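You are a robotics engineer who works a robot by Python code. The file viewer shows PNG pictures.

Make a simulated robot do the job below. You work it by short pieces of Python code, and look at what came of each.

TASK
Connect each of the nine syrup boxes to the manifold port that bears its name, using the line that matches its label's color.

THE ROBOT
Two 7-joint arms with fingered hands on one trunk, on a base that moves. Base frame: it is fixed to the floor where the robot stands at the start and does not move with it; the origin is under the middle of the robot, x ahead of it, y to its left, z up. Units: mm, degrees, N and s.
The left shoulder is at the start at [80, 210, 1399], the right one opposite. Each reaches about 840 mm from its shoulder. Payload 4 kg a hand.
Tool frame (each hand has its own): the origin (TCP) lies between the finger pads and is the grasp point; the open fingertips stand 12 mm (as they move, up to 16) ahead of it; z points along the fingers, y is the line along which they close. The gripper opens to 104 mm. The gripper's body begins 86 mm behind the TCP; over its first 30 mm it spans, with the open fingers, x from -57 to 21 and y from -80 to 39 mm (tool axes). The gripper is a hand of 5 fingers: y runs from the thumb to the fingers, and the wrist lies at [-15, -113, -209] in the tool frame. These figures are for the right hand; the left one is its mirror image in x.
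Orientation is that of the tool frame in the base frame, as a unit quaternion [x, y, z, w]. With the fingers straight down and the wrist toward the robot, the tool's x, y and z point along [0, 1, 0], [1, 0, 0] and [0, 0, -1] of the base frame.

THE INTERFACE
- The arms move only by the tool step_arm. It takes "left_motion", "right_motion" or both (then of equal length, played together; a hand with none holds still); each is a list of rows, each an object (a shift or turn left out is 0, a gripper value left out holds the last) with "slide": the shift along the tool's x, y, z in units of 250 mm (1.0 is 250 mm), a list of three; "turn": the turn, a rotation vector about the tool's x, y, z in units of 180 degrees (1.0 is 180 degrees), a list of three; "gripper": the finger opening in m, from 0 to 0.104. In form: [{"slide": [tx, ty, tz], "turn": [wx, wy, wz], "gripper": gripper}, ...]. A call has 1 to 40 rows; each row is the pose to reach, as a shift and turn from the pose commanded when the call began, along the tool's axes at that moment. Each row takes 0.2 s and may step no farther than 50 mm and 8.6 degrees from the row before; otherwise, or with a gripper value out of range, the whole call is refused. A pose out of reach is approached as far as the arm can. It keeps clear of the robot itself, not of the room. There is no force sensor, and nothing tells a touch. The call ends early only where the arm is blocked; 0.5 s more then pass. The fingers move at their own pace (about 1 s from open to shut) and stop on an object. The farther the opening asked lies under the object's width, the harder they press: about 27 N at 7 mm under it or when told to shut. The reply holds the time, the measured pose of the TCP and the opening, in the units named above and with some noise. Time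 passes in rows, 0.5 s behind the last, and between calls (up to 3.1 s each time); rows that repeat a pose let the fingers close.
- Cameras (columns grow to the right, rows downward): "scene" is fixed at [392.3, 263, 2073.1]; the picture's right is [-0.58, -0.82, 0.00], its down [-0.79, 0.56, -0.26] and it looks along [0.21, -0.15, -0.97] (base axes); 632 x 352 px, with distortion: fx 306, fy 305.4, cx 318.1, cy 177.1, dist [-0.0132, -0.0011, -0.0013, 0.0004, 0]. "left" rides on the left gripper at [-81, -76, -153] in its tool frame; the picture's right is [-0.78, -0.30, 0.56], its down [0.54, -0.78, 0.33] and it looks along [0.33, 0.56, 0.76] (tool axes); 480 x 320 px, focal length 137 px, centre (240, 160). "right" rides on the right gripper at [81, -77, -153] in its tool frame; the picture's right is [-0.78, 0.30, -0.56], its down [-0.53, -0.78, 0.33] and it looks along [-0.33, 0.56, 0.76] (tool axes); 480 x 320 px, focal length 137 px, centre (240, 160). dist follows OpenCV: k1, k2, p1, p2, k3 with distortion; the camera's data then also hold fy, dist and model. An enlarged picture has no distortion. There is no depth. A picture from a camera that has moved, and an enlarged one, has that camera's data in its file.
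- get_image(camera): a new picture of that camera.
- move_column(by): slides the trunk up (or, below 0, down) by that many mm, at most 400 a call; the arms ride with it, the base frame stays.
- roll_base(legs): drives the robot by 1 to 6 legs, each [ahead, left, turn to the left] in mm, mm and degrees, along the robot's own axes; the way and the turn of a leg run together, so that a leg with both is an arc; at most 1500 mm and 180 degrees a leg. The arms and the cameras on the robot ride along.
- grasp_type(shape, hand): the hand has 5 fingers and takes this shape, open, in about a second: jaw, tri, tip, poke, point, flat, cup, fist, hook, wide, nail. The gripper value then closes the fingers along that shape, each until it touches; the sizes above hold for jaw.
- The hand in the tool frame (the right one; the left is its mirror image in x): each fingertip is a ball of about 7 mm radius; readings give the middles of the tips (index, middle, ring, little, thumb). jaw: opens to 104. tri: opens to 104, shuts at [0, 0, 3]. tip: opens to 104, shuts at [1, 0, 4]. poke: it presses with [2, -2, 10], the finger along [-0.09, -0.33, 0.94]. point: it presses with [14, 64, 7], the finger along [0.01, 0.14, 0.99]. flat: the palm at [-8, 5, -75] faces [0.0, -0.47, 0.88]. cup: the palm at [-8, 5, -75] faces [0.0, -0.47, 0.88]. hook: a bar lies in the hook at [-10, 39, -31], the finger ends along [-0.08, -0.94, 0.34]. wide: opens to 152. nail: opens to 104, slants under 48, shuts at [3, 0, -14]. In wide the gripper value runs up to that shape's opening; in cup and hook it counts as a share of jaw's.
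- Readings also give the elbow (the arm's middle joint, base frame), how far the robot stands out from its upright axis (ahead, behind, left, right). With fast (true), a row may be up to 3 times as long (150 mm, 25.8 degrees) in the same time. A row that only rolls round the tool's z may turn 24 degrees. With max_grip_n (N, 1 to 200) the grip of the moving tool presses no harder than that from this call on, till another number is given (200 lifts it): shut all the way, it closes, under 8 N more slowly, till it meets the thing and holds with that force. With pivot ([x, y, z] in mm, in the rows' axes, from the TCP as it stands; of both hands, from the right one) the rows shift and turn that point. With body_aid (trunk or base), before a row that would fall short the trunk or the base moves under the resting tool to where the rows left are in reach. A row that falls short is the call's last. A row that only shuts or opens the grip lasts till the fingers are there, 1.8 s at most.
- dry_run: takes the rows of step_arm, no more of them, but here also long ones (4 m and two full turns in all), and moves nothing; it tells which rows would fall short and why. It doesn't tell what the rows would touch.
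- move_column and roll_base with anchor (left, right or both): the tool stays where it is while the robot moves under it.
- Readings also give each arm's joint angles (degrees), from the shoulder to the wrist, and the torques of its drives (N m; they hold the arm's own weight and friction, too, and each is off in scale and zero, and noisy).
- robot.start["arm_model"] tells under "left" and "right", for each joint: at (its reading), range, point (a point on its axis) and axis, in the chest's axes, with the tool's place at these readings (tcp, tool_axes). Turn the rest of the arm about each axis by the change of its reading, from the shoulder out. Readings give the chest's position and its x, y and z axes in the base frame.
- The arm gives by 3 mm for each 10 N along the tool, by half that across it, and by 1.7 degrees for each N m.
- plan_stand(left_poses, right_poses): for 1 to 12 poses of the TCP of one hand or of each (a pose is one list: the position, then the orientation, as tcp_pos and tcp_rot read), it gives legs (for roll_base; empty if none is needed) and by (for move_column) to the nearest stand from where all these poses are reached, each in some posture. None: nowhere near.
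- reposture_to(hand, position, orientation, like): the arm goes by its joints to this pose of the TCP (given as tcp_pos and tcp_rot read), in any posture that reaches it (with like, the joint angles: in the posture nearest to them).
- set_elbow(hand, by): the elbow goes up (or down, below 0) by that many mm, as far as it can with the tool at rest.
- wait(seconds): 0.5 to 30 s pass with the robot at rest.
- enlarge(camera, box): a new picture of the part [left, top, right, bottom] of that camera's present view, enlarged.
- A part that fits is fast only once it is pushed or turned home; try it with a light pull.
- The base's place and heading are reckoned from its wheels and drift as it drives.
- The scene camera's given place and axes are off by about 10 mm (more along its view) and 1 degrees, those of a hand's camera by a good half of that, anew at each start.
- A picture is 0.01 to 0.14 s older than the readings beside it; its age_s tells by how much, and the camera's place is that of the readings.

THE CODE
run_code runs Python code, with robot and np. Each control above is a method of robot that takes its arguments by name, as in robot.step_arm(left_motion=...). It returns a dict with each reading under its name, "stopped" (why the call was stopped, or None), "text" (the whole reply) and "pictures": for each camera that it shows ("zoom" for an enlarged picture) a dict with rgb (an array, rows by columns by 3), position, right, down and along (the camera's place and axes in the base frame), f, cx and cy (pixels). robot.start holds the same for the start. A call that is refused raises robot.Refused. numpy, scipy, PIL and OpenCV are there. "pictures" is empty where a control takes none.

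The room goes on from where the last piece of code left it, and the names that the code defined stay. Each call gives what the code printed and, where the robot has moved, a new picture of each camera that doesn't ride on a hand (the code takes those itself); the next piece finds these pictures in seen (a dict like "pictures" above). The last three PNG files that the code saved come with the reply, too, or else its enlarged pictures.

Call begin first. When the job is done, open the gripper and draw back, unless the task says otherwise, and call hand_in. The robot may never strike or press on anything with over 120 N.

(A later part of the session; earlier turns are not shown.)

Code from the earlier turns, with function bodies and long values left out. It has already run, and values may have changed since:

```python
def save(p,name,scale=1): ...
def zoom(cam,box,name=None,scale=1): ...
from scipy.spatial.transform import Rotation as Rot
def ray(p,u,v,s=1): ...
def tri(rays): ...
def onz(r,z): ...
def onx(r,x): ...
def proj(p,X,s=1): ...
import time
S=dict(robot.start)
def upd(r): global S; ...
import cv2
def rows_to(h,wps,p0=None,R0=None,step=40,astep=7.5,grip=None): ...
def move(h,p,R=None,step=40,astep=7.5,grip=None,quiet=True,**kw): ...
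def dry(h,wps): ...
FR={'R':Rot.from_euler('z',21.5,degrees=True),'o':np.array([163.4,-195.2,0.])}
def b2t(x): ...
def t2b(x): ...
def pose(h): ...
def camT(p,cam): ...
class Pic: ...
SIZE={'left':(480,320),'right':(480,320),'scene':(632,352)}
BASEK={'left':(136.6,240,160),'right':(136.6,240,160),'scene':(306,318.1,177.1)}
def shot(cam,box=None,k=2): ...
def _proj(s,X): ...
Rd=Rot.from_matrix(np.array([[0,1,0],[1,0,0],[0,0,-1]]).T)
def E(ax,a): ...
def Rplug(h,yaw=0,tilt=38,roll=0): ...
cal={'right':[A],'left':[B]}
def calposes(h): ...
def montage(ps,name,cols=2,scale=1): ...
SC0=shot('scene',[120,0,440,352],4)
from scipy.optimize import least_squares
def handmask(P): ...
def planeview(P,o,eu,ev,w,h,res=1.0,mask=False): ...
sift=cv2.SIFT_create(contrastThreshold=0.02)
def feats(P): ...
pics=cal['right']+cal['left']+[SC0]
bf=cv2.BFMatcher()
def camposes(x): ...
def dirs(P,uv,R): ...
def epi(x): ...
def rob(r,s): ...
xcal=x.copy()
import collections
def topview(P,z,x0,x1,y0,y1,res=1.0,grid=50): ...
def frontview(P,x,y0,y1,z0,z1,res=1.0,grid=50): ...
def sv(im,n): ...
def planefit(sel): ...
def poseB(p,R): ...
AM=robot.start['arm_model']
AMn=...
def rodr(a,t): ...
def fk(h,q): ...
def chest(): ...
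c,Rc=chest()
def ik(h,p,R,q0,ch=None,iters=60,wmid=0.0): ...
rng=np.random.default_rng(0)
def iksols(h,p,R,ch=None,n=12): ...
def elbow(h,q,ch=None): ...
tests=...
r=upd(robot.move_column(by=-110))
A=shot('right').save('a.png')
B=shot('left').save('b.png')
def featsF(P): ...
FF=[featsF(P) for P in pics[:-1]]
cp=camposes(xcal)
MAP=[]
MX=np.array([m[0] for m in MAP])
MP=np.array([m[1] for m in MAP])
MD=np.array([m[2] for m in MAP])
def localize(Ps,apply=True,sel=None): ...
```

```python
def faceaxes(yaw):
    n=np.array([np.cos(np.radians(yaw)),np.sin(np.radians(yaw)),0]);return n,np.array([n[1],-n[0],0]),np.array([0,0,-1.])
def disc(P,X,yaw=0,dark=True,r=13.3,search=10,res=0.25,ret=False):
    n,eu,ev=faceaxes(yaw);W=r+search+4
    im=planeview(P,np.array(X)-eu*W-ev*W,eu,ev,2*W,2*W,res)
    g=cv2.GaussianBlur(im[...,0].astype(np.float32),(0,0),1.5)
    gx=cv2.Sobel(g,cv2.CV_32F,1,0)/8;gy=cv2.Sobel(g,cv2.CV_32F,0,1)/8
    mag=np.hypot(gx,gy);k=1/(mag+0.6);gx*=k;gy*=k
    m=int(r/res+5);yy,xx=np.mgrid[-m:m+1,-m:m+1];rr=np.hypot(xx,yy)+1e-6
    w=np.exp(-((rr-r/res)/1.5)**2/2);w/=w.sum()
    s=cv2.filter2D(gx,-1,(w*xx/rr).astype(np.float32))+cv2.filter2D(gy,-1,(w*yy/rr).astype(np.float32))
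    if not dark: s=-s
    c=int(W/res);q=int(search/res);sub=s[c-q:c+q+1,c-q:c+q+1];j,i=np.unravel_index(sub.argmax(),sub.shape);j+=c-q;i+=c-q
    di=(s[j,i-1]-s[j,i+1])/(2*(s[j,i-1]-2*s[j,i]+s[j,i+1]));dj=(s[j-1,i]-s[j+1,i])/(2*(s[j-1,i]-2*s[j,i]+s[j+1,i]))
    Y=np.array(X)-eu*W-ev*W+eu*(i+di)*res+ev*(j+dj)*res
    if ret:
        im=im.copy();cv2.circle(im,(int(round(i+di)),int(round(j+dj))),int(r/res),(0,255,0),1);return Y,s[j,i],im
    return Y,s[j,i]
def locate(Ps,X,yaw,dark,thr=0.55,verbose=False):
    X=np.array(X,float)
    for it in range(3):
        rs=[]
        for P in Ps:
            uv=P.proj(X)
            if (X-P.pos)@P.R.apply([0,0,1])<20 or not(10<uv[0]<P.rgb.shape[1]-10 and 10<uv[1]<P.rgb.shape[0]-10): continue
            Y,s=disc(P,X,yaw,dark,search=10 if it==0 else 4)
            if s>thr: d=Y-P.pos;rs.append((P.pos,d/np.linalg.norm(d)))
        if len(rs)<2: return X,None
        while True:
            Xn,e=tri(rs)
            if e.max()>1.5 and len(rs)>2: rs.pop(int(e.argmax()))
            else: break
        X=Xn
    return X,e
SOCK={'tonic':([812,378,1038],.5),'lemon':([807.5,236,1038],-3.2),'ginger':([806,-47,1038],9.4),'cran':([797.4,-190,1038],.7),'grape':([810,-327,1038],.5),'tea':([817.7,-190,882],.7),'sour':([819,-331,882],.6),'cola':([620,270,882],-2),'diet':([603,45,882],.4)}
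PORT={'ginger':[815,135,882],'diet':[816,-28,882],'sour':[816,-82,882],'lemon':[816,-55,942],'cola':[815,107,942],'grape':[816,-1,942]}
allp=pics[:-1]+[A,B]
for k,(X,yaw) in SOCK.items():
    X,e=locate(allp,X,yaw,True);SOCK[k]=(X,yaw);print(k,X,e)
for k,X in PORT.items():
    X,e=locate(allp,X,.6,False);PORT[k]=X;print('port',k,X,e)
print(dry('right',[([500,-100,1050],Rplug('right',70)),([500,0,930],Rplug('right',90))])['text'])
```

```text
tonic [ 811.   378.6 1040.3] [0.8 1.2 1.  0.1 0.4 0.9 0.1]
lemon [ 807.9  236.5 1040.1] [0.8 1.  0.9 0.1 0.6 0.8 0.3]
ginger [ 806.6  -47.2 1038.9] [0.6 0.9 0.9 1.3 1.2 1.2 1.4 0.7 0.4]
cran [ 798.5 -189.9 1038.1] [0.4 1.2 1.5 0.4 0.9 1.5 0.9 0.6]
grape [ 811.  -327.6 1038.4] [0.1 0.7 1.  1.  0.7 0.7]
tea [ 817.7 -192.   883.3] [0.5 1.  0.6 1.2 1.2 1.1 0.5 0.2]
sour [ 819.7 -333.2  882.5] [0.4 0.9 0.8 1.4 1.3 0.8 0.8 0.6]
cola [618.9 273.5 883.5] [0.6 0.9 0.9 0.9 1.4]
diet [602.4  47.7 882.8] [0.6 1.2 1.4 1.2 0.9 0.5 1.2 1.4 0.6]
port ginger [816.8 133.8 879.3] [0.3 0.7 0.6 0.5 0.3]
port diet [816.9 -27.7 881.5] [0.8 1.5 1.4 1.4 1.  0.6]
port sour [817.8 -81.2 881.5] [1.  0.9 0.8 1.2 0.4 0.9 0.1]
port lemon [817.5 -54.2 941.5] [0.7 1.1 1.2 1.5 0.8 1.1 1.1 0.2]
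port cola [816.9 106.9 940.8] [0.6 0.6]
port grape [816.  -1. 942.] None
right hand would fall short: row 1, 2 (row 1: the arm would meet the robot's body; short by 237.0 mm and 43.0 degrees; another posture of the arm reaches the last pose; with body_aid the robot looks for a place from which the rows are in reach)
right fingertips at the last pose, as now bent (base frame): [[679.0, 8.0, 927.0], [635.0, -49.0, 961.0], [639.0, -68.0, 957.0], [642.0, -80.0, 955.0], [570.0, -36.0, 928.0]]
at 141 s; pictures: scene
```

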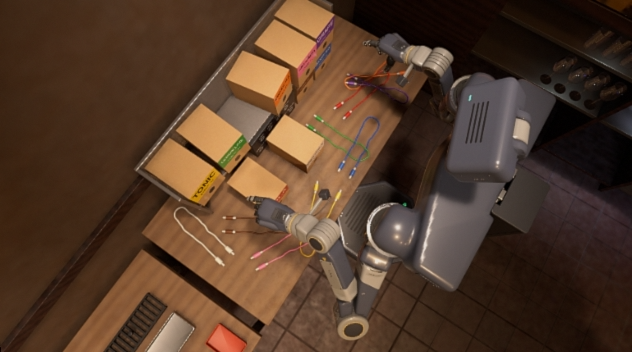

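```python
upd(robot.move_column(by=110))
def wrist(h,p,R): return np.array(p)+R.apply([-15 if h=='right' else 15,-113.4,-209.3])
def shoulder(h):
    c,Rc=chest();return c+Rc@AMn[h]['pt'][1]
def drytxt(h,wps):
    return dry(h,wps)['text'].split('\n')[0]
print(pose('right')[0])
wps=[([600,-200,1120],Rplug('right',70,25)),([510,-130,1000],Rplug('right',85,35)),([500,0,930],Rplug('right',90))]
for w in wps: print(np.linalg.norm(wrist('right',*w)-shoulder('right')))
print(drytxt('right',wps))
```

```text
[ 588.6 -301.7 1270.1]
220.265971302219
267.43859751008483
342.92914740800137
every row is in reach
at 145 s; pictures: scene
```

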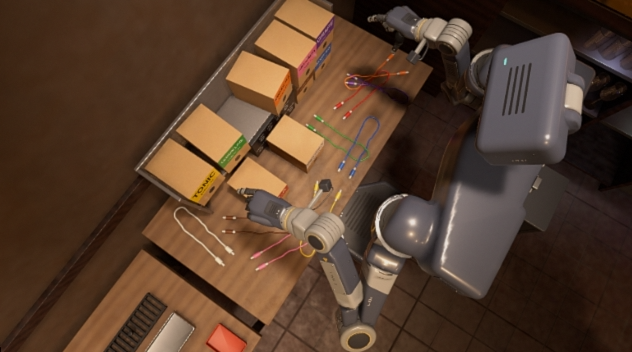

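```python
TZ=850.
OBS={'table':([400,-620,820],[1020,675,850]),'lower':([816,-400,850],[1020,170,985]),'upperR':([797,-392,1005],[1020,18,1140]),'upperL':([804,172,1005],[1020,442,1140]),'shelf':([820,-410,992],[1020,460,1006]),'sideL':([820,445,850],[1020,460,1160]),'sideR':([820,-415,850],[1020,-398,1160]),'back':([1000,-415,850],[1030,460,1160]),
 'cola':([618,208,850],[802,338,982]),'diet':([602,-14,850],[783,110,982]),'table2':([400,700,820],[1020,2000,850])}
def spheres(h,p,R,w=None):
    if w is None: w=S[h+'_gripper_width']
    t=w/2+7
    L=[(0,t,4,7),(0,-t,3,7),(2,t+8,-20,9),(4,max(t+8,33),-42,10),(6,30,-68,14),(0,-t-6,-22,9),(3,-max(t+6,28),-50,12),(5,-30,-85,19),
       (-11,25,-23,10),(-28,25,-27,10),(-44,22,-37,10),(-10,-2,-42,9),(-26,-4,-48,9),(-38,-6,-58,9),(-44,20,-68,14),(-15,8,-80,33),(-15,-18,-103,38),(-15,-50,-126,40),(-15,-75,-160,45),(-15,-113,-209,58),(81,-77,-153,27),(40,-72,-160,12)]
    L=np.array(L,float)
    if h=='left': L[:,0]*=-1
    return np.array(p)+R.apply(L[:,:3]),L[:,3]
def clearance(h,p,R,w=None,skip=()):
    C,r=spheres(h,p,R,w);best=(1e9,None,None)
    for k,(lo,hi) in OBS.items():
        if k in skip: continue
        d=np.linalg.norm(np.maximum(0,np.maximum(np.array(lo)-C,C-np.array(hi))),axis=1)-r
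        if d.min()<best[0]: best=(round(d.min(),1),k,int(d.argmin()))
    return best
def interp(p0,R0,wps,step=15,astep=5):
    out=[];pa,Ra=p0,R0
    for pb,Rb in wps:
        pb=np.array(pb,float);rv=(Ra.inv()*Rb).as_rotvec()
        n=int(max(1,np.ceil(np.linalg.norm(pb-pa)/step),np.ceil(np.degrees(np.linalg.norm(rv))/astep)))
        out+=[(pa+(pb-pa)*i/n,Ra*Rot.from_rotvec(rv*i/n)) for i in range(1,n+1)];pa,Ra=pb,Rb
    return out
class Fail(Exception): pass
def path(h,wps,grip=None,minclear=8,skip=(),step=40,astep=7.5,check=True,quiet=False,**kw):
    w=None if grip is None else grip*1000
    p0,R0=pose(h)
    cl=min([clearance(h,p,R,w,skip) for p,R in interp(p0,R0,wps)],key=lambda a:a[0])
    if cl[0]<minclear: raise Fail('clearance %s'%(cl,))
    if check:
        t=robot.dry_run(**{h+'_motion':rows_to(h,wps,step=1e9,astep=60)})['text'].split('\n')[0]
        if 'every row is in reach' not in t: raise Fail(t)
    rows=rows_to(h,wps,step=step,astep=astep,grip=grip)
    if len(rows)<=40:
        r=upd(robot.step_arm(**{h+'_motion':rows},**kw))
        if r['stopped']: raise Fail(r['text'])
    else:
        for p,R in wps:
            r=move(h,p,R,step=step,astep=astep,grip=grip,**kw)
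            if r['stopped']: raise Fail(r['text'])
    pp,RR=pose(h);p,R=wps[-1];a=np.degrees((RR.inv()*R).magnitude())
    if not quiet or np.linalg.norm(pp-p)>5: print(h,'at',pp,'err',pp-np.array(p),'ang %.1f'%a,'clear',cl,'J',np.round(S[h+'_joint angles']).astype(int).tolist(),'elbow',b2t(S[h+'_elbow']).round())
    return r
path('right',wps,grip=0.04)
A=shot('right').save('a.png')
B=shot('right',[160,110,320,216.67],6).save('b.png')
```

```text
right at [497.4   0.7 930.2] err [-2.6  0.7  0.2] ang 0.2 clear (np.float64(57.6), 'diet', 3) J [73, -53, -30, 103, 32, -61, -58] elbow [ 183.   26. 1232.]
at 159 s; pictures: scene, a.png, b.png
```

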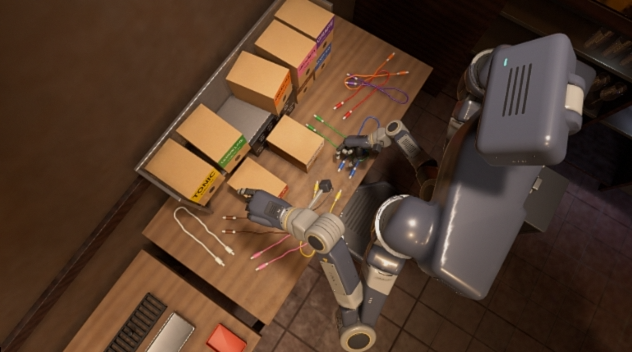

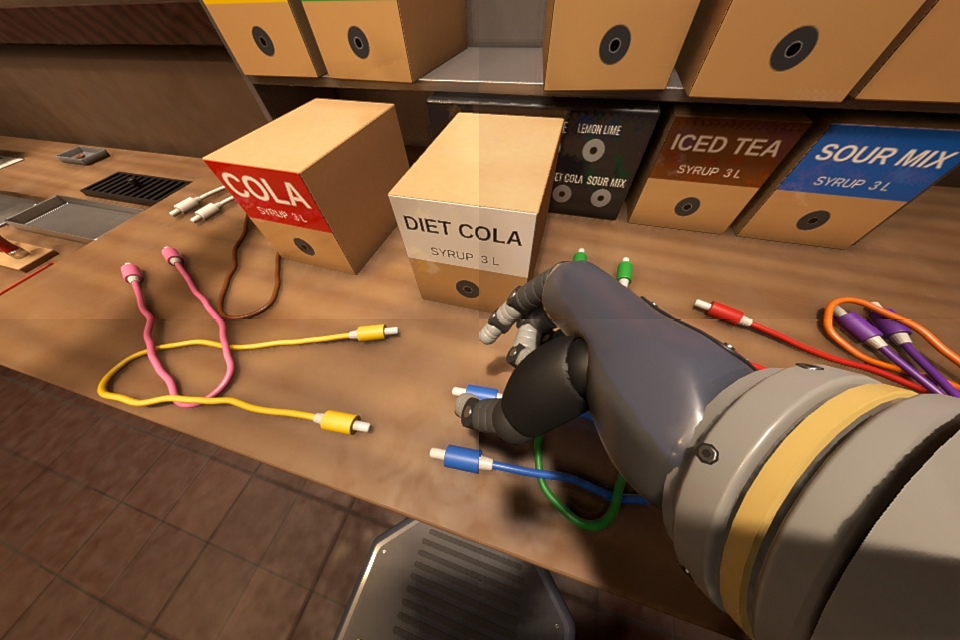

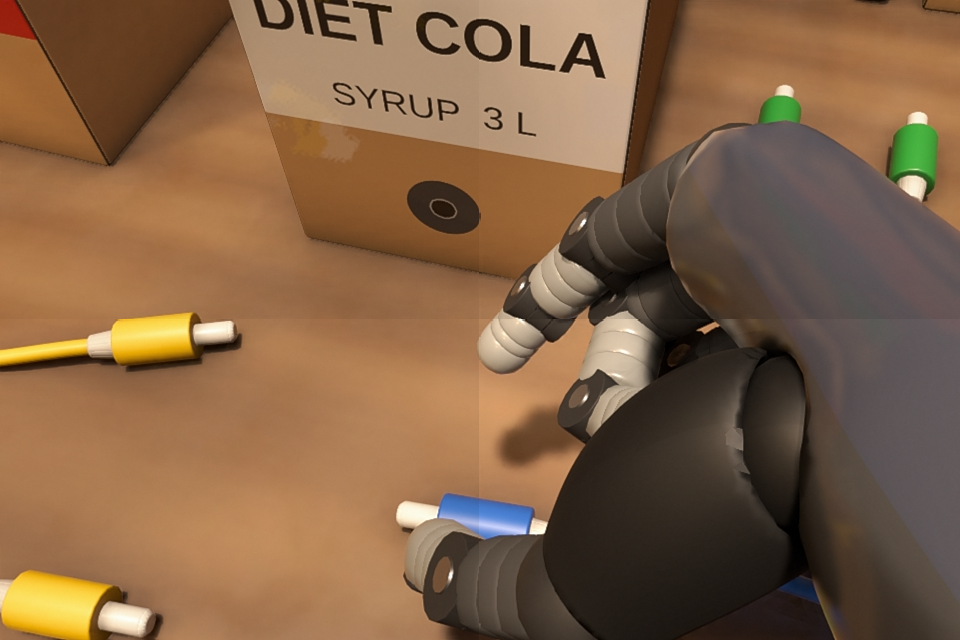

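```python
C=shot('right',[200,200,280,253.33],6);D=shot('right',[140,190,220,243.33],6)
montage([topview(C,858.5,425,470,-35,45,0.125,10),topview(B,858.5,515,560,100,180,0.125,10),topview(D,858.5,425,470,80,160,0.125,10),frontview(B,602.4,10,90,860,905,0.125,10)],'a.png',2)
```

```text
at 161 s; pictures: a.png
```

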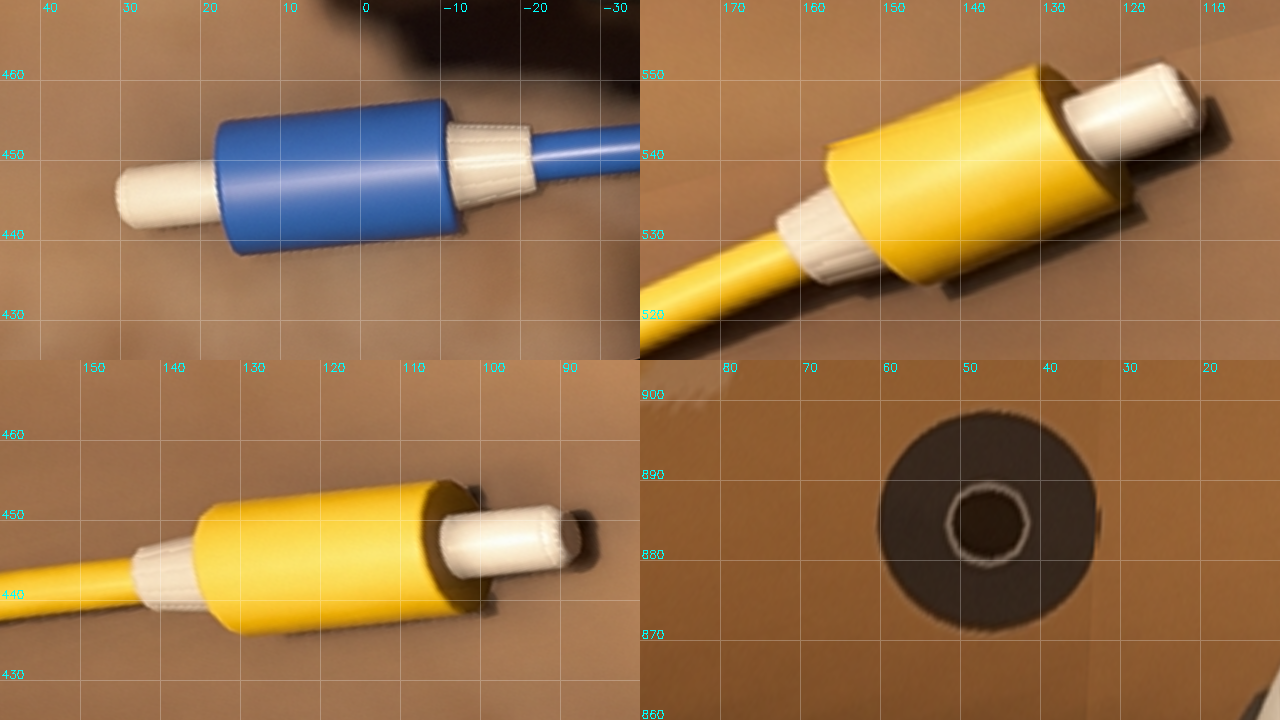

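```python
from scipy.optimize import minimize
from scipy.ndimage import map_coordinates
RB,LB,RN,LN=8.0,28.0,4.0,14.0
def unit(v): v=np.array(v,float);return v/np.linalg.norm(v)
def axis_of(yaw,pit): y,p=np.radians([yaw,pit]);return np.array([np.cos(y)*np.cos(p),np.sin(y)*np.cos(p),np.sin(p)])
def angs(a): return np.degrees([np.arctan2(a[1],a[0]),np.arcsin(a[2])])
_ph=np.linspace(0,2*np.pi,48,endpoint=False)
def plug_contour(P,c,a,Rm=None,o=None,nose=True):
    if Rm is None: Rm=P.R.as_matrix();o=P.pos
    def pj(X):
        d=(X-o)@Rm;return np.stack([P.cx-.5+P.f*d[:,0]/d[:,2],P.cy-.5+P.f*d[:,1]/d[:,2]],1)
    v=c-o;al=v@a;v=v-a*al;d=np.linalg.norm(v);v/=d;s=np.cross(a,v)
    ct=abs(al)/d
    e=pj(np.array([c-a*14,c+a*28]));t=unit(e[1]-e[0]);n=np.array([-t[1],t[0]])
    pts=[];nr=[];wt=[]
    hide=min(9,max(1,7*ct)) if al>0 else 1
    segs=[(RB,np.linspace(-LB/2+1.5,LB/2-1.5,14),1.0)]
    if nose: segs.append((RN,np.linspace(LB/2+hide,LB/2+LN-2,10),1.6))
    for r,ss,w in segs:
        for sg in(1,-1):
            q=pj(c+ss[:,None]*a+r*(sg*s*np.sqrt(1-(r/d)**2)-v*r/d));tt=unit(q[-1]-q[0])
            pts.append(q);nr.append(np.tile([-tt[1],tt[0]],(len(q),1)));wt.append(np.full(len(q),w))
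    def ring(sx,r,ph): return c+a*sx+r*(np.cos(ph)[:,None]*s+np.sin(ph)[:,None]*v)
    def arc(sx,r,ph,w):
        q=pj(ring(sx,r,ph));q2=pj(ring(sx,r,ph+.02));tt=q2-q;tt/=np.linalg.norm(tt,axis=1)[:,None]+1e-9
        pts.append(q);nr.append(np.c_[-tt[:,1],tt[:,0]]);wt.append(np.full(len(q),w))
    near=-np.linspace(.45,np.pi-.45,10)
    arc(LB/2-.15,RB-.25,near,1.0);arc(-LB/2+.15,RB-.25,near,.7)
    if nose:
        q=pj(np.r_[ring(LB/2+LN-1.4,RN,_ph),ring(LB/2+LN-.45,RN-.45,_ph),ring(LB/2+LN,RN-1.4,_ph)])
        th=np.radians(np.linspace(-65,65,11));N=np.cos(th)[:,None]*t+np.sin(th)[:,None]*n
        pts.append(q[(N@q.T).argmax(1)]);nr.append(N);wt.append(np.full(len(N),1.4))
    return np.concatenate(pts),np.concatenate(nr),np.concatenate(wt)
def gradmaps(P,sig):
    g=np.log(cv2.GaussianBlur(P.rgb.astype(np.float32),(0,0),sig)+25)
    return np.concatenate([cv2.Sobel(g,cv2.CV_32F,1,0),cv2.Sobel(g,cv2.CV_32F,0,1)],2)/8*sig*2.5
def bil(G,q):
    x=np.clip(q[:,0],0,G.shape[1]-1.001);y=np.clip(q[:,1],0,G.shape[0]-1.001);i=x.astype(int);j=y.astype(int);fx=(x-i)[:,None];fy=(y-j)[:,None]
    v=G[j,i]*(1-fx)*(1-fy)+G[j,i+1]*fx*(1-fy)+G[j+1,i]*(1-fx)*fy+G[j+1,i+1]*fx*fy
    return v*((q[:,0]>0)&(q[:,1]>0)&(q[:,0]<G.shape[1]-1)&(q[:,1]<G.shape[0]-1))[:,None]
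def fitplug(Ps,c0,a0,sd=(3,3,3,6,6),starts=12,sigs=(1.2,.6,.25),nose=True,prior=None,pw=0.004):
    """Ps: pictures; returns body centre, axis, score.  sd: prior widths (x,y,z,yaw,pitch); ~0 holds a value"""
    c0=np.array(c0,float);y0=angs(unit(a0));sd=np.array(sd,float)
    cam=[(P.R.as_matrix(),P.pos) for P in Ps]
    def un(x): z=x*sd;return c0+z[:3],axis_of(y0[0]+z[3],y0[1]+z[4])
    def cost(x,Gs):
        c,a=un(x);tot=0
        for P,G,(Rm,o) in zip(Ps,Gs,cam):
            q,n,w=plug_contour(P,c,a,Rm,o,nose);g=bil(G,q)
            gn=np.linalg.norm(g[:,:3]*n[:,:1]+g[:,3:]*n[:,1:],axis=1);gt=np.linalg.norm(g[:,:3]*n[:,1:]-g[:,3:]*n[:,:1],axis=1)
            gn=np.maximum(gn-.7*gt,0)
            tot+=(w*gn/(gn+.35)).sum()/w.sum()
        return -tot/len(Ps)+pw*(x@x)+(prior(c,a) if prior else 0)
    xs=None
    for k,sg in enumerate(sigs):
        Gs=[gradmaps(P,max(.8,sg*P.f/np.linalg.norm(c0-P.pos))) for P in Ps]
        if xs is None:
            xs=[np.zeros(5)]+list(rng.normal(size=(starts*40,5))*.9)
            xs=[np.zeros(5)]+sorted(xs,key=lambda x:cost(x,Gs))[:starts//2]
        st=np.diag(np.minimum(np.array([1,1,1,3,3])*sg*1.2/sd,.6))
        rs=[minimize(cost,x,args=(Gs,),method='Nelder-Mead',options=dict(initial_simplex=np.vstack([x,x+st]),xatol=.005,fatol=2e-4,maxfev=260)) for x in xs]
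        rs.sort(key=lambda r:r.fun);xs=[r.x for r in rs[:max(2,len(rs)*2//3)]]
    c,a=un(xs[0]);return c,a,-rs[0].fun
def overlay(P,c,a,size=420,span=85,extra=(),nose=True):
    u=P.proj(c+a*8);k=size/(span*P.f/((c-P.pos)@P.R.apply([0,0,1])))
    Mx=np.array([[k,0,size/2-k*u[0]],[0,k,size/2-k*u[1]]]);im=cv2.warpAffine(P.rgb,Mx,(size,size),flags=cv2.INTER_CUBIC)
    q,_,_=plug_contour(P,c,a,nose=nose)
    for p_ in q@Mx[:,:2].T+Mx[:,2]: cv2.circle(im,(int(round(p_[0])),int(round(p_[1]))),1,(0,255,255),-1)
    for X in extra:
        for p_ in np.atleast_2d(P.proj(X))@Mx[:,:2].T+Mx[:,2]: cv2.circle(im,(int(round(p_[0])),int(round(p_[1]))),1,(255,0,255),-1)
    return im
t=time.time()
c1,a1,s1=fitplug([C],[448,3,858],axis_of(93,0),sd=(3,3,.01,6,.01));print(c1,angs(a1),s1,time.time()-t)
c2,a2,s2=fitplug([C],[448,3,858],axis_of(93,0),sd=(3,3,4,6,6));print(c2,angs(a2),s2)
c3,a3,s3=fitplug([D],[446,118,858],axis_of(-85,0),sd=(3,3,4,6,6));print(c3,angs(a3),s3)
c4,a4,s4=fitplug([B],[502,3,858],axis_of(93,0),sd=(3,3,.01,6,.01));print(c4,angs(a4),s4)
print(fitplug([SC0],[502,3,858],axis_of(93,0),sd=(3,3,.01,6,.01)))
montage([overlay(C,c1,a1),overlay(D,c3,a3),overlay(B,c4,a4,extra=[pose('right')[0]+pose('right')[1].apply(np.array(S['right_fingertips'])[[0,4]])])],'a.png',3)
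```

```text
[448.    2.3 858. ] [95.9 -0. ] 0.4438060915134464 6.440006732940674
[447.7   2.  860. ] [95.2 -5.3] 0.4871379289685053
[445.6 119.2 855.1] [-83.9  -0.6] 0.5817216597691321
[502.6   2.3 858. ] [95.8 -0. ] 0.35950691623520026
(array([502.4,   3.2, 858. ]), array([-0.1,  1. ,  0. ]), np.float64(0.5862132088763035))
at 161 s; pictures: a.png
```

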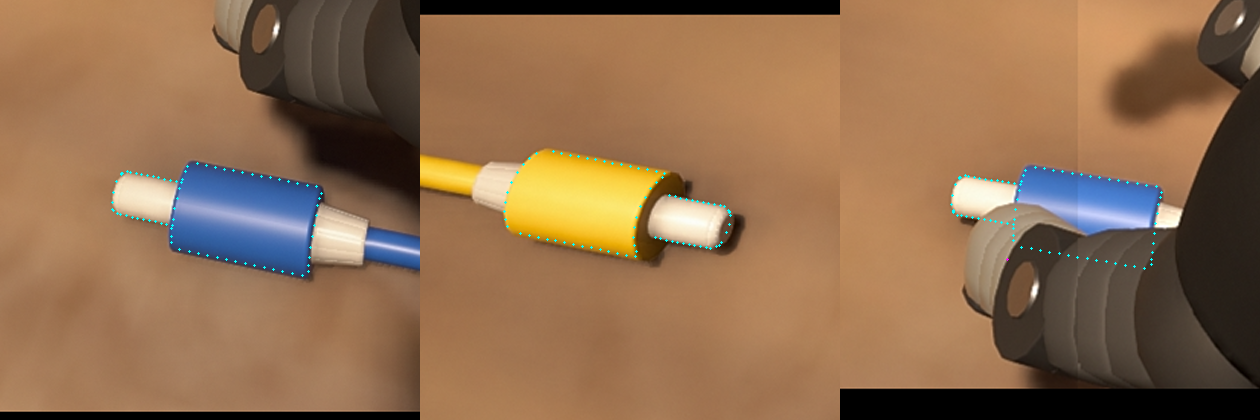

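```python
Rbox=E('z',90)*Rd
print(Rbox.as_matrix().round(2))
for ch in([238,-150,1300],[220,-150,1320]):
  for p in([690,48,950],[690,48,1050],[690,-250,990],[745,-530,950],[745,-530,1060]):
    so=iksols('right',p,Rbox,ch,8);print(ch,p,(round(so[0][0]),so[0][1].round(),elbow('right',so[0][1],ch).round()) if so else None)
# box outlines from the scene picture at the height of their tops
sv(topview(SC0,982,560,840,-60,380,0.4,20),'a.png')
sv(topview(SC0,850,400,1030,-680,-330,0.8,50),'b.png')
```

```text
[[-1.  0.  0.]
 [ 0.  1.  0.]
 [ 0.  0. -1.]]
[238, -150, 1300] [690, 48, 950] (55, array([ -9.,  63., -74.,  57.,  79., -56., -34.]), array([ 580., -339., 1160.]))
[238, -150, 1300] [690, 48, 1050] (49, array([ -8.,  72., -69.,  63.,  80., -66., -27.]), array([ 598., -340., 1200.]))
[238, -150, 1300] [690, -250, 990] (45, array([ 46.,  65., -85.,  88.,  94., -70., -54.]), array([ 489., -570., 1171.]))
[238, -150, 1300] [745, -530, 950] (10, array([  46.,   58.,  -39.,   42.,   68., -105., -105.]), array([ 477., -547., 1128.]))
[238, -150, 1300] [745, -530, 1060] (25, array([ 57.,  89., -96.,  50., 130., -90., -99.]), array([ 461., -624., 1297.]))
[220, -150, 1320] [690, 48, 950] (47, array([-11.,  65., -77.,  49.,  86., -52., -40.]), array([ 565., -330., 1188.]))
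[220, -150, 1320] [690, 48, 1050] (52, array([ -9.,  72., -71.,  57.,  83., -63., -32.]), array([ 580., -336., 1221.]))
[220, -150, 1320] [690, -250, 990] (46, array([ 44.,  64., -86.,  82.,  95., -69., -58.]), array([ 479., -561., 1188.]))
[220, -150, 1320] [745, -530, 950] (30, array([  48.,   76., -102.,   32.,  128.,  -84., -112.]), array([ 479., -591., 1252.]))
[220, -150, 1320] [745, -530, 1060] (20, array([ 53.,  81., -82.,  43., 115., -95., -99.]), array([ 461., -608., 1271.]))
at 161 s; pictures: a.png, b.png
```

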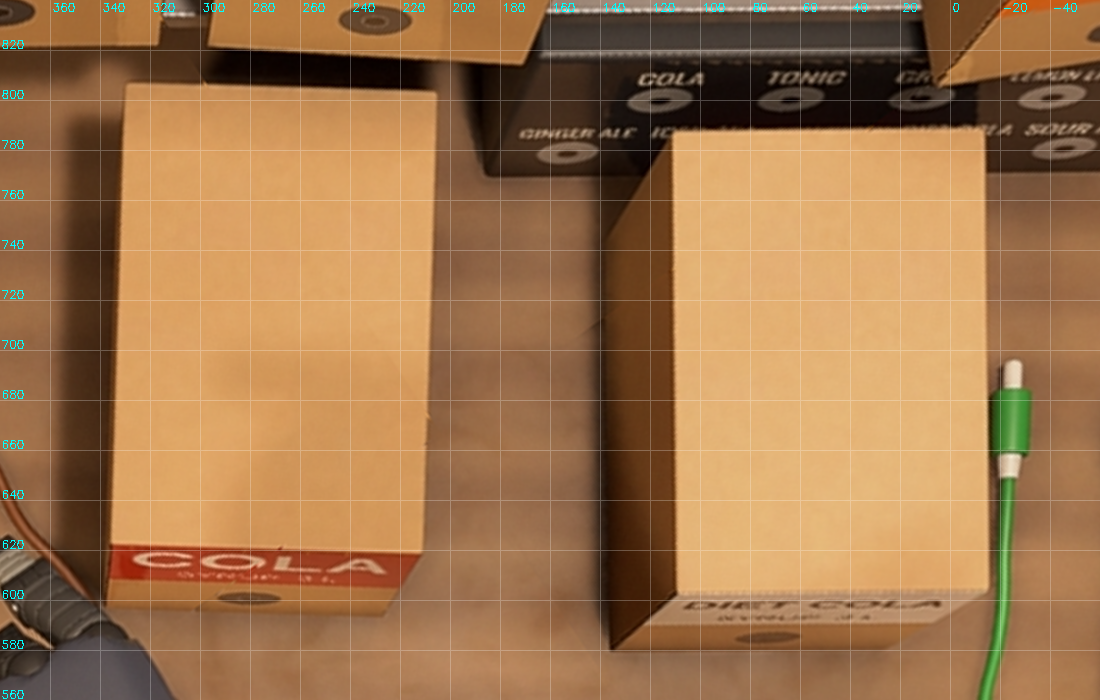

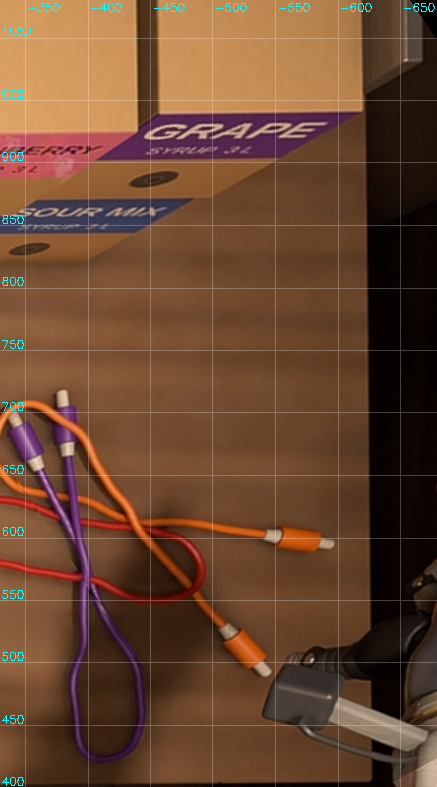

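```python
OBS['diet']=([603,-15,850],[788,111,982]);OBS['cola']=([618,205,850],[807,337,982])
DIET0=np.array([695.5,48.]);COLA0=np.array([712.5,271.])
def repost(h,p,R,like=None):
    pb=poseB(p,R)
    kw={} if like is None else {'like':[float(v) for v in like]}
    r=upd(robot.reposture_to(hand=h,position=[float(v) for v in pb[:3]],orientation=[float(v) for v in pb[3:]],**kw))
    print(h,'at',pose(h)[0],'J',np.round(S[h+'_joint angles']).astype(int).tolist(),'elbow',b2t(S[h+'_elbow']).round());return r
path('right',[([520,-100,1020],Rplug('right',85,25))])
r=upd(robot.set_elbow(hand='right',by=-100));print(S['right_joint angles'],b2t(S['right_elbow']))
p=[560,-200,1150];R=E('z',60)*Rd
for m_,q in iksols('right',p,R,None,10): print(round(m_),q.round(),elbow('right',q).round())
print(drytxt('right',[(p,R)]))
```

```text
right at [ 519.7 -100.9 1020.3] err [-0.3 -0.9  0.3] ang 0.5 clear (np.float64(58.9), 'diet', 2) J [78, -54, -39, 126, 13, -71, -45] elbow [ 203.   33. 1233.]
[75.3, -51.8, -38.3, 126.0, 14.1, -70.4, -42.7] [ 194.1   26.9 1227.3]
27 [ 80.  84. -97. 119.  97. -53. -27.] [ 295. -509. 1370.]
26 [ 81.  67. -86. 119.  87. -70. -26.] [ 289. -486. 1280.]
21 [ 74.  43. -68. 119.  73. -94. -31.] [ 301. -408. 1176.]
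18 [ 72.  40. -65. 119.  71. -97. -32.] [ 304. -394. 1165.]
15 [  70.   37.  -61.  119.   69. -100.  -33.] [ 308. -380. 1156.]
10 [  65.   33.  -54.  119.   65. -105.  -35.] [ 314. -359. 1143.]
4 [  56.   28.  -42.  119.   60. -111.  -38.] [ 325. -324. 1128.]
4 [  56.   28.  -42.  119.   60. -111.  -38.] [ 325. -324. 1128.]
every row is in reach
at 167 s; pictures: scene
```

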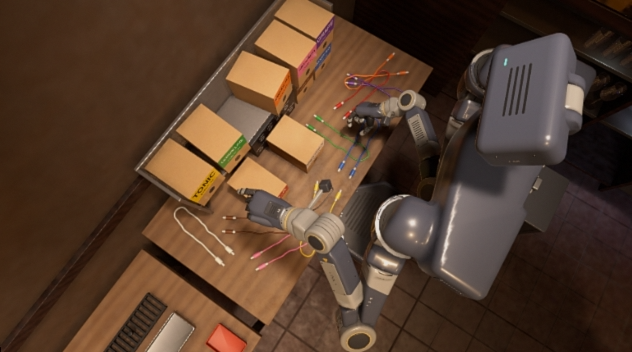

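```python
path('right',[([560,-200,1150],E('z',60)*Rd)])
repost('right',[570,-200,1200],E('z',60)*Rd,[81,67,-86,119,87,-70,-26])
path('left',[([560,420,1300],E('z',0)*E('y',-25)*Rd)])
print(S['stands out'])
upd(robot.roll_base(legs=[[45,-160,0]]))
upd(robot.move_column(by=-85))
upd(robot.grasp_type(shape='wide',hand='right'))
print(chest()[0],pose('right')[0],pose('left')[0],S['right_fingertips'],S['right_gripper_width'])
A=shot('right',[0,0,480,320],2);B=shot('left',[0,0,480,320],2)
localize([A,B]);montage([A,B],'a.png',2,0.7)
```

```text
right at [ 561.9 -200.5 1148.4] err [ 1.9 -0.5 -1.6] ang 0.1 clear (np.float64(107.6), 'diet', 0) J [70, 37, -60, 119, 68, -101, -33] elbow [ 309. -375. 1149.]
right at [ 569.9 -200.1 1198.9] J [76, 70, -75, 118, 92, -77, -22] elbow [ 317. -489. 1296.]
left at [ 560.2  421.5 1297.3] err [ 0.2  1.5 -2.7] ang 0.2 clear (np.float64(221.1), 'upperL', 0) J [105, 49, -45, 123, 76, -83, -8] elbow [ 201.  416. 1193.]
[449.0, 270.0, 486.0, 562.0]
[ 233.9 -158.5 1312.9] [ 615.9 -357.4 1114.9] [ 604.   264.1 1213.8] [[6.1, 80.8, -13.5], [-11.0, 81.8, -12.2], [-28.7, 74.7, -12.6], [-46.3, 69.6, -29.7], [-2.1, -80.8, -12.6]] 148.4
drift [-1.84, 2.64, 0.04] n 326 med 0.23
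at 188 s; pictures: scene, a.png
```

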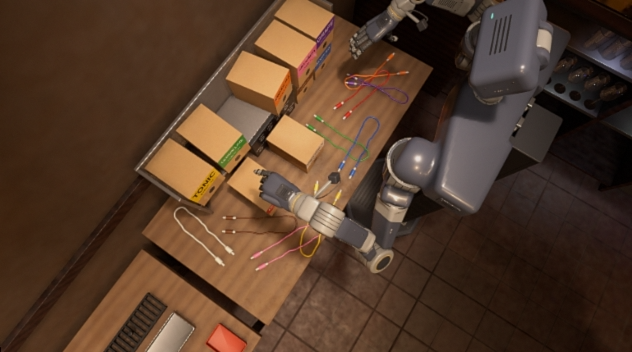

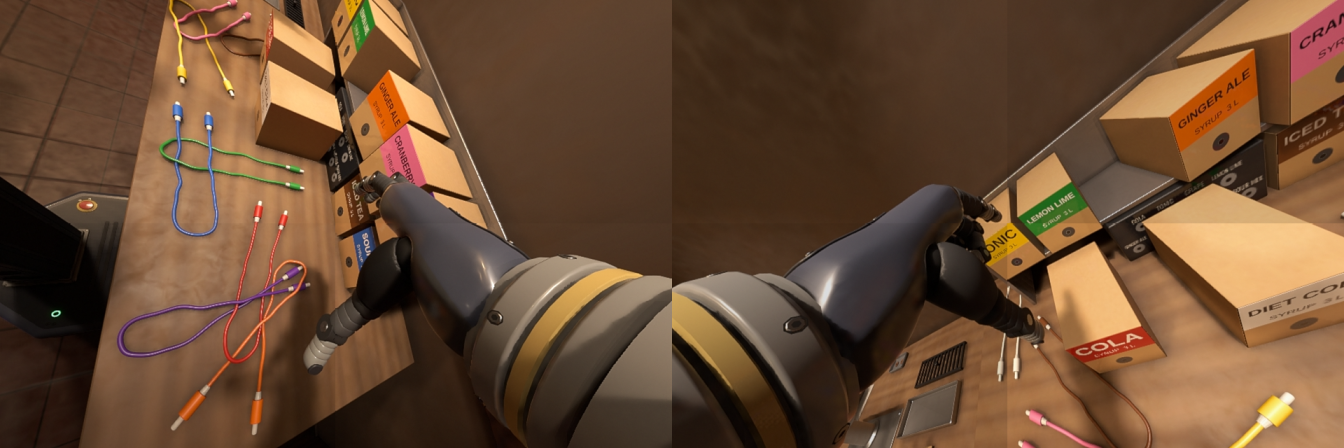

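```python
path('left',[([560,400,1040],E('z',-10)*E('y',-35)*Rd)])
path('right',[([660,-100,1090],E('z',85)*Rd),([692,48,1020],E('z',90.4)*Rd)],grip=0.152,skip=('diet',))
print(S['right_fingertips'],S['right_gripper_width'],S['right_joint torques'])
print(drytxt('right',[([692,48,950],E('z',90.4)*Rd),([680,48,985],E('z',90.4)*Rd),([690,-300,985],E('z',90.4)*Rd),([730,-525,985],E('z',90.4)*Rd),([735,-525,950],E('z',90.4)*Rd)]))
def lookbox(cam,X,half,k=6):
    """enlarged picture about the point X, half = half width in the camera's plain pixels"""
    W,H=SIZE[cam];f0,cx0,cy0=BASEK[cam]
    if cam=='scene': P=Pic(None,f0,cx0,cy0,SC0.pos0,SC0.R0,cam)
    else:
        p,R=pose(cam);P=Pic(None,f0,cx0,cy0,p+R.apply(MOUNT[cam][0]),R*MOUNT[cam][1],cam)
    u,v=P.proj(X);hw=half;hh=half*H/W
    u=np.clip(u,hw,W-hw);v=np.clip(v,hh,H-hh)
    return shot(cam,[u-hw,v-hh,u+hw,v+hh],k)
MOUNT={}
for h in('left','right'):
    L_=cal[h][1:];MOUNT[h]=(np.mean([P.tool[1].inv().apply(P.pos0-P.tool[0]) for P in L_],0),Rot.from_quat([(P.tool[1].inv()*P.R0).as_quat() for P in L_]).mean())
    print(MOUNT[h][0],np.std([P.tool[1].inv().apply(P.pos0-P.tool[0]) for P in L_],0))
A=lookbox('left',[692,48,980],120,2);B=shot('right',[0,0,480,320],1);montage([A,B],'a.png',2,1.3)
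```

```text
left at [ 561.5  401.7 1039.4] err [ 1.5  1.7 -0.6] ang 0.4 clear (np.float64(96.1), 'cola', 0) J [93, 29, -12, 78, 79, -96, -75] elbow [ 304.  177. 1041.]
right at [ 692.3   46.8 1019.6] err [ 0.3 -1.2 -0.4] ang 0.5 clear (np.float64(49.9), 'upperR', 17) J [-9, 72, -77, 59, 85, -58, -30] elbow [ 594. -345. 1218.]
[[6.6, 81.4, -13.4], [-11.0, 82.7, -14.0], [-26.9, 84.2, -16.0], [-46.0, 77.3, -37.7], [0.0, -83.9, -15.1]] 152.1 [-0.87, 13.73, 4.35, 2.1, 0.3, 0.95, 0.07]
every row is in reach
[ -80.9  -75.9 -154.1] [0.9 1.3 1.2]
[  79.8  -77.  -152.7] [1.5 1.2 0.4]
at 198 s; pictures: scene, a.png
```

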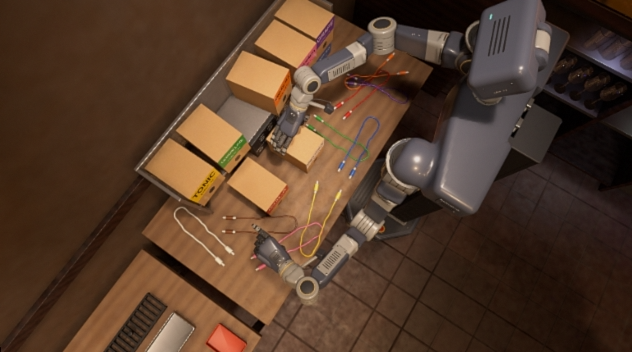

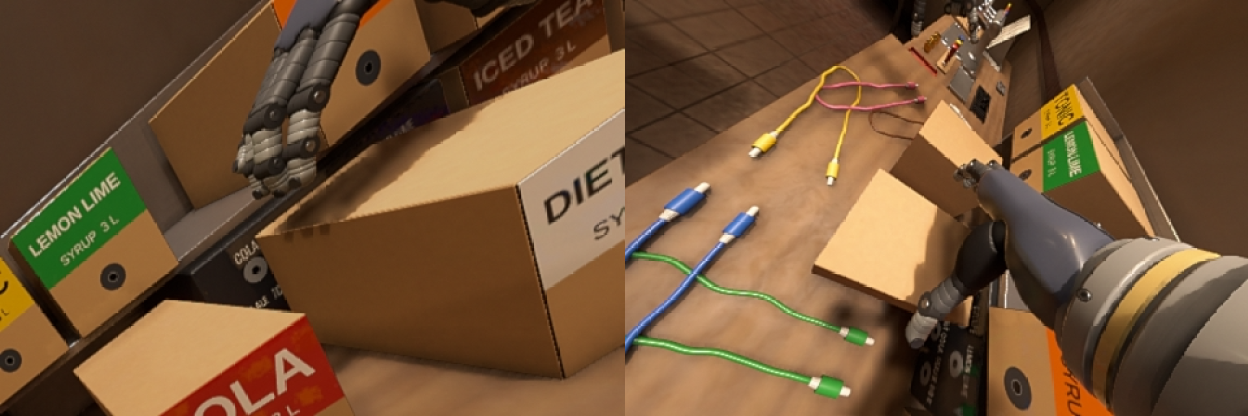

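```python
def view(P,X,span=200,size=(600,450),up=(0,0,1)):
    X=np.array(X,float);z=unit(X-P.pos);xr=unit(np.cross(z,up));yd=np.cross(z,xr)
    res=span/size[0]
    im=planeview(P,X-xr*span/2-yd*size[1]*res/2,xr,yd,span+1e-6,size[1]*res+1e-6,res)
    return im
def settle(t=0.5):
    upd(robot.wait(seconds=t))
path('right',[([692,48,965],E('z',90.4)*Rd)],skip=('diet',),step=12)
for i in range(3): settle();print(pose('right')[0],S['right_gripper_width'],S['right_fingertips'])
A=lookbox('left',[692,48,980],80,3);B=lookbox('right',[692,0,970],120,2);montage([view(A,[692,48,980],250),view(B,[692,20,970],250)],'a.png',2)
```

```text
right at [691.   50.1 965.7] err [-1.   2.1  0.7] ang 0.1 clear (np.float64(37.5), 'upperR', 19) J [-10, 66, -78, 54, 84, -53, -35] elbow [ 585. -341. 1191.]
[691.1  50.1 965.5] 152.1 [[6.6, 81.4, -13.4], [-11.0, 82.7, -14.0], [-26.9, 84.2, -16.0], [-46.0, 77.3, -37.7], [0.0, -83.9, -15.1]]
[691.5  50.4 965.4] 152.2 [[6.6, 81.4, -13.4], [-11.0, 82.7, -14.0], [-26.9, 84.2, -16.0], [-46.0, 77.3, -37.7], [-0.3, -84.6, -16.4]]
[691.3  50.1 965.4] 152.2 [[6.6, 81.4, -13.4], [-11.0, 82.7, -14.0], [-26.9, 84.2, -16.0], [-46.0, 77.3, -37.7], [0.6, -84.2, -15.7]]
at 205 s; pictures: scene, a.png
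```

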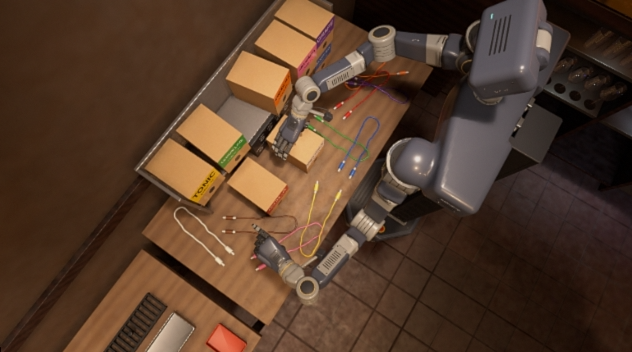

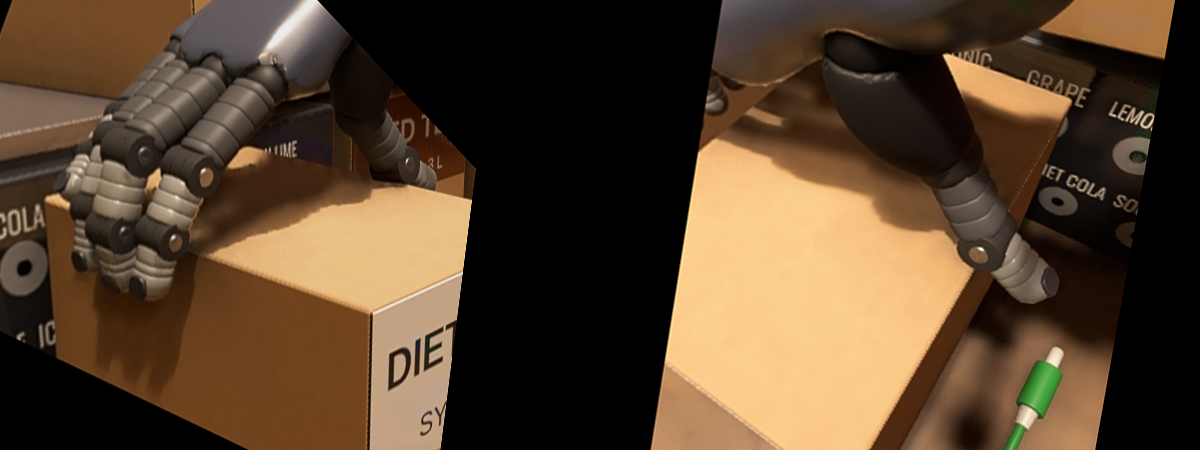

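```python
def grip(h,g,n=3,**kw):
    r=upd(robot.step_arm(**{h+'_motion':[{'gripper':g}]*n},**kw));return S[h+'_gripper_width']
path('right',[([692,46,960],E('z',90.4)*Rd)],skip=('diet',),step=5)
print(grip('right',0.135),S['right_fingertips'])
print(grip('right',0.11,5),S['right_fingertips'],pose('right')[0],S['right_joint torques'])
A=lookbox('left',[692,48,980],80,3);B=lookbox('right',[692,0,970],120,2);montage([view(A,[692,48,980],250),view(B,[692,20,970],250)],'a.png',2)
```

```text
right at [691.3  48.8 964.1] err [-0.7  2.8  4.1] ang 0.5 clear (np.float64(35.8), 'upperR', 19) J [-11, 66, -78, 54, 84, -53, -35] elbow [ 584. -343. 1190.]
142.1 [[5.7, 72.5, -7.3], [-11.2, 76.1, -8.2], [-27.3, 72.3, -6.3], [-43.2, 68.8, -28.3], [-0.6, -81.2, -12.7]]
142.1 [[5.7, 72.5, -7.3], [-11.2, 76.1, -8.2], [-27.3, 72.3, -6.3], [-43.2, 68.8, -28.3], [-0.6, -81.2, -12.7]] [692.8  46.1 965.4] [-0.53, 9.27, 1.23, 0.8, -0.08, 0.59, -0.14]
at 222 s; pictures: scene, a.png
```

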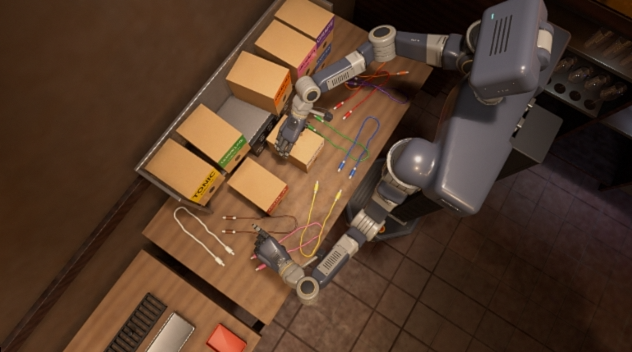

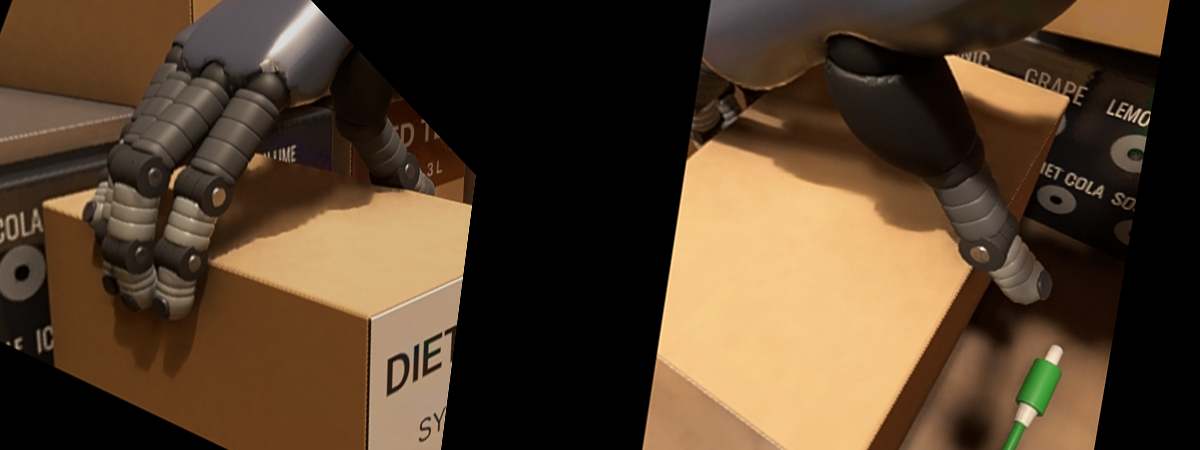

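```python
path('right',[([692,48,975],E('z',90.4)*Rd)],skip=('diet',),step=5,grip=0.152)
path('right',[([680,48,1040],E('z',90.4)*Rd),([620,-150,1080],E('z',60)*Rd)],skip=('diet',))
path('left',[([560,330,1100],E('z',-20)*E('y',-25)*Rd)])
for h in('left','right'):
    upd(robot.grasp_type(shape='flat',hand=h));print(S[h+'_fingertips'],S[h+'_gripper_width'])
nt=unit([0,-.47,.88]);ft=unit([0,.88,.47]);palm=np.array([-8,5,-75.])
print([(round((np.array(q)-palm)@nt,1),round((np.array(q)-palm)@ft,1)) for q in S['right_fingertips']])
def Rflat(h,pitch=50,toe=0):
    s=1 if h=='right' else -1
    n=np.array([0,s,0.]);f=np.array([np.cos(np.radians(pitch)),0,-np.sin(np.radians(pitch))])
    R=Rot.align_vectors([n,f],[nt,ft])[0]
    return R*Rot.from_rotvec([np.radians(toe),0,0])
for h,y in(('right',-15),('left',110)):
    R=Rflat(h);pc=np.array([660,y,960.]);pl=palm*[1 if h=='right' else -1,1,1];p=pc-R.apply(pl)
    print(h,p,wrist(h,p,R))
    for ch in([234,-158,1313],[200,-100,1350],[200,0,1350]):
        so=iksols(h,p,R,ch,8);print('  ',ch,(round(so[0][0]),so[0][1].round(),elbow(h,so[0][1],ch).round()) if so else None)
sv(topview(shot('scene',[300,0,632,200],2),850,0,1100,-1500,-400,1.5,100),'a.png')
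```

```text
right at [691.1  46.8 967.9] err [-0.9 -1.2 -7.1] ang 0.9 clear (np.float64(41.5), 'upperR', 19) J [-9, 67, -79, 55, 85, -53, -35] elbow [ 585. -347. 1196.]
right at [ 621.9 -149.2 1078.7] err [ 1.9  0.8 -1.3] ang 0.3 clear (np.float64(46.1), 'upperR', 19) J [34, 73, -85, 115, 64, -66, 20] elbow [ 537. -548. 1220.]
left at [ 556.9  328.  1097.5] err [-3.1 -2.  -2.5] ang 0.2 clear (np.float64(98.1), 'cola', 0) J [91, 32, -15, 96, 78, -108, -58] elbow [ 305.  192. 1050.]
[[-11.8, 93.3, -19.5], [10.9, 103.0, -17.0], [33.9, 90.6, -16.6], [55.3, 67.1, -27.8], [-45.8, 52.8, -43.7]] 0.4
[[11.0, 96.4, -23.9], [-11.2, 105.2, -19.7], [-32.3, 95.7, -22.2], [-53.4, 74.3, -34.2], [54.2, 49.8, -46.2]] 0.1
[(np.float64(2.0), np.float64(104.7)), (np.float64(1.6), np.float64(114.4)), (np.float64(3.8), np.float64(104.9)), (np.float64(3.3), np.float64(80.3)), (np.float64(4.3), np.float64(53.1))]
right [686.   53.5 941.5] [ 546.8  -77.7 1084. ]
   [234, -158, 1313] (25, array([-25.,  22., -36.,  78.,  -8., -55., 147.]), array([ 406., -338., 1030.]))
   [200, -100, 1350] (48, array([-39.,  15.,  -2.,  77.,  -5., -46., 124.]), array([ 322., -275., 1055.]))
   [200, 0, 1350] (58, array([ 12.,   5., -41.,  89.,  10., -47., 108.]), array([ 288., -227., 1050.]))
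left [686.   41.5 941.5] [ 546.8  172.7 1084. ]
   [234, -158, 1313] (37, array([ 19.,  -1.,   8., 101.,  41., -78.,  53.]), array([ 286.,   39., 1014.]))
   [200, -100, 1350] (51, array([-19.,  -1.,  32.,  93.,  37., -64.,  60.]), array([ 256.,  106., 1051.]))
   [200, 0, 1350] (53, array([ -3.,  -1.,  -5.,  94.,  25., -53.,  80.]), array([ 251.,  212., 1051.]))
at 233 s; pictures: scene, a.png
```

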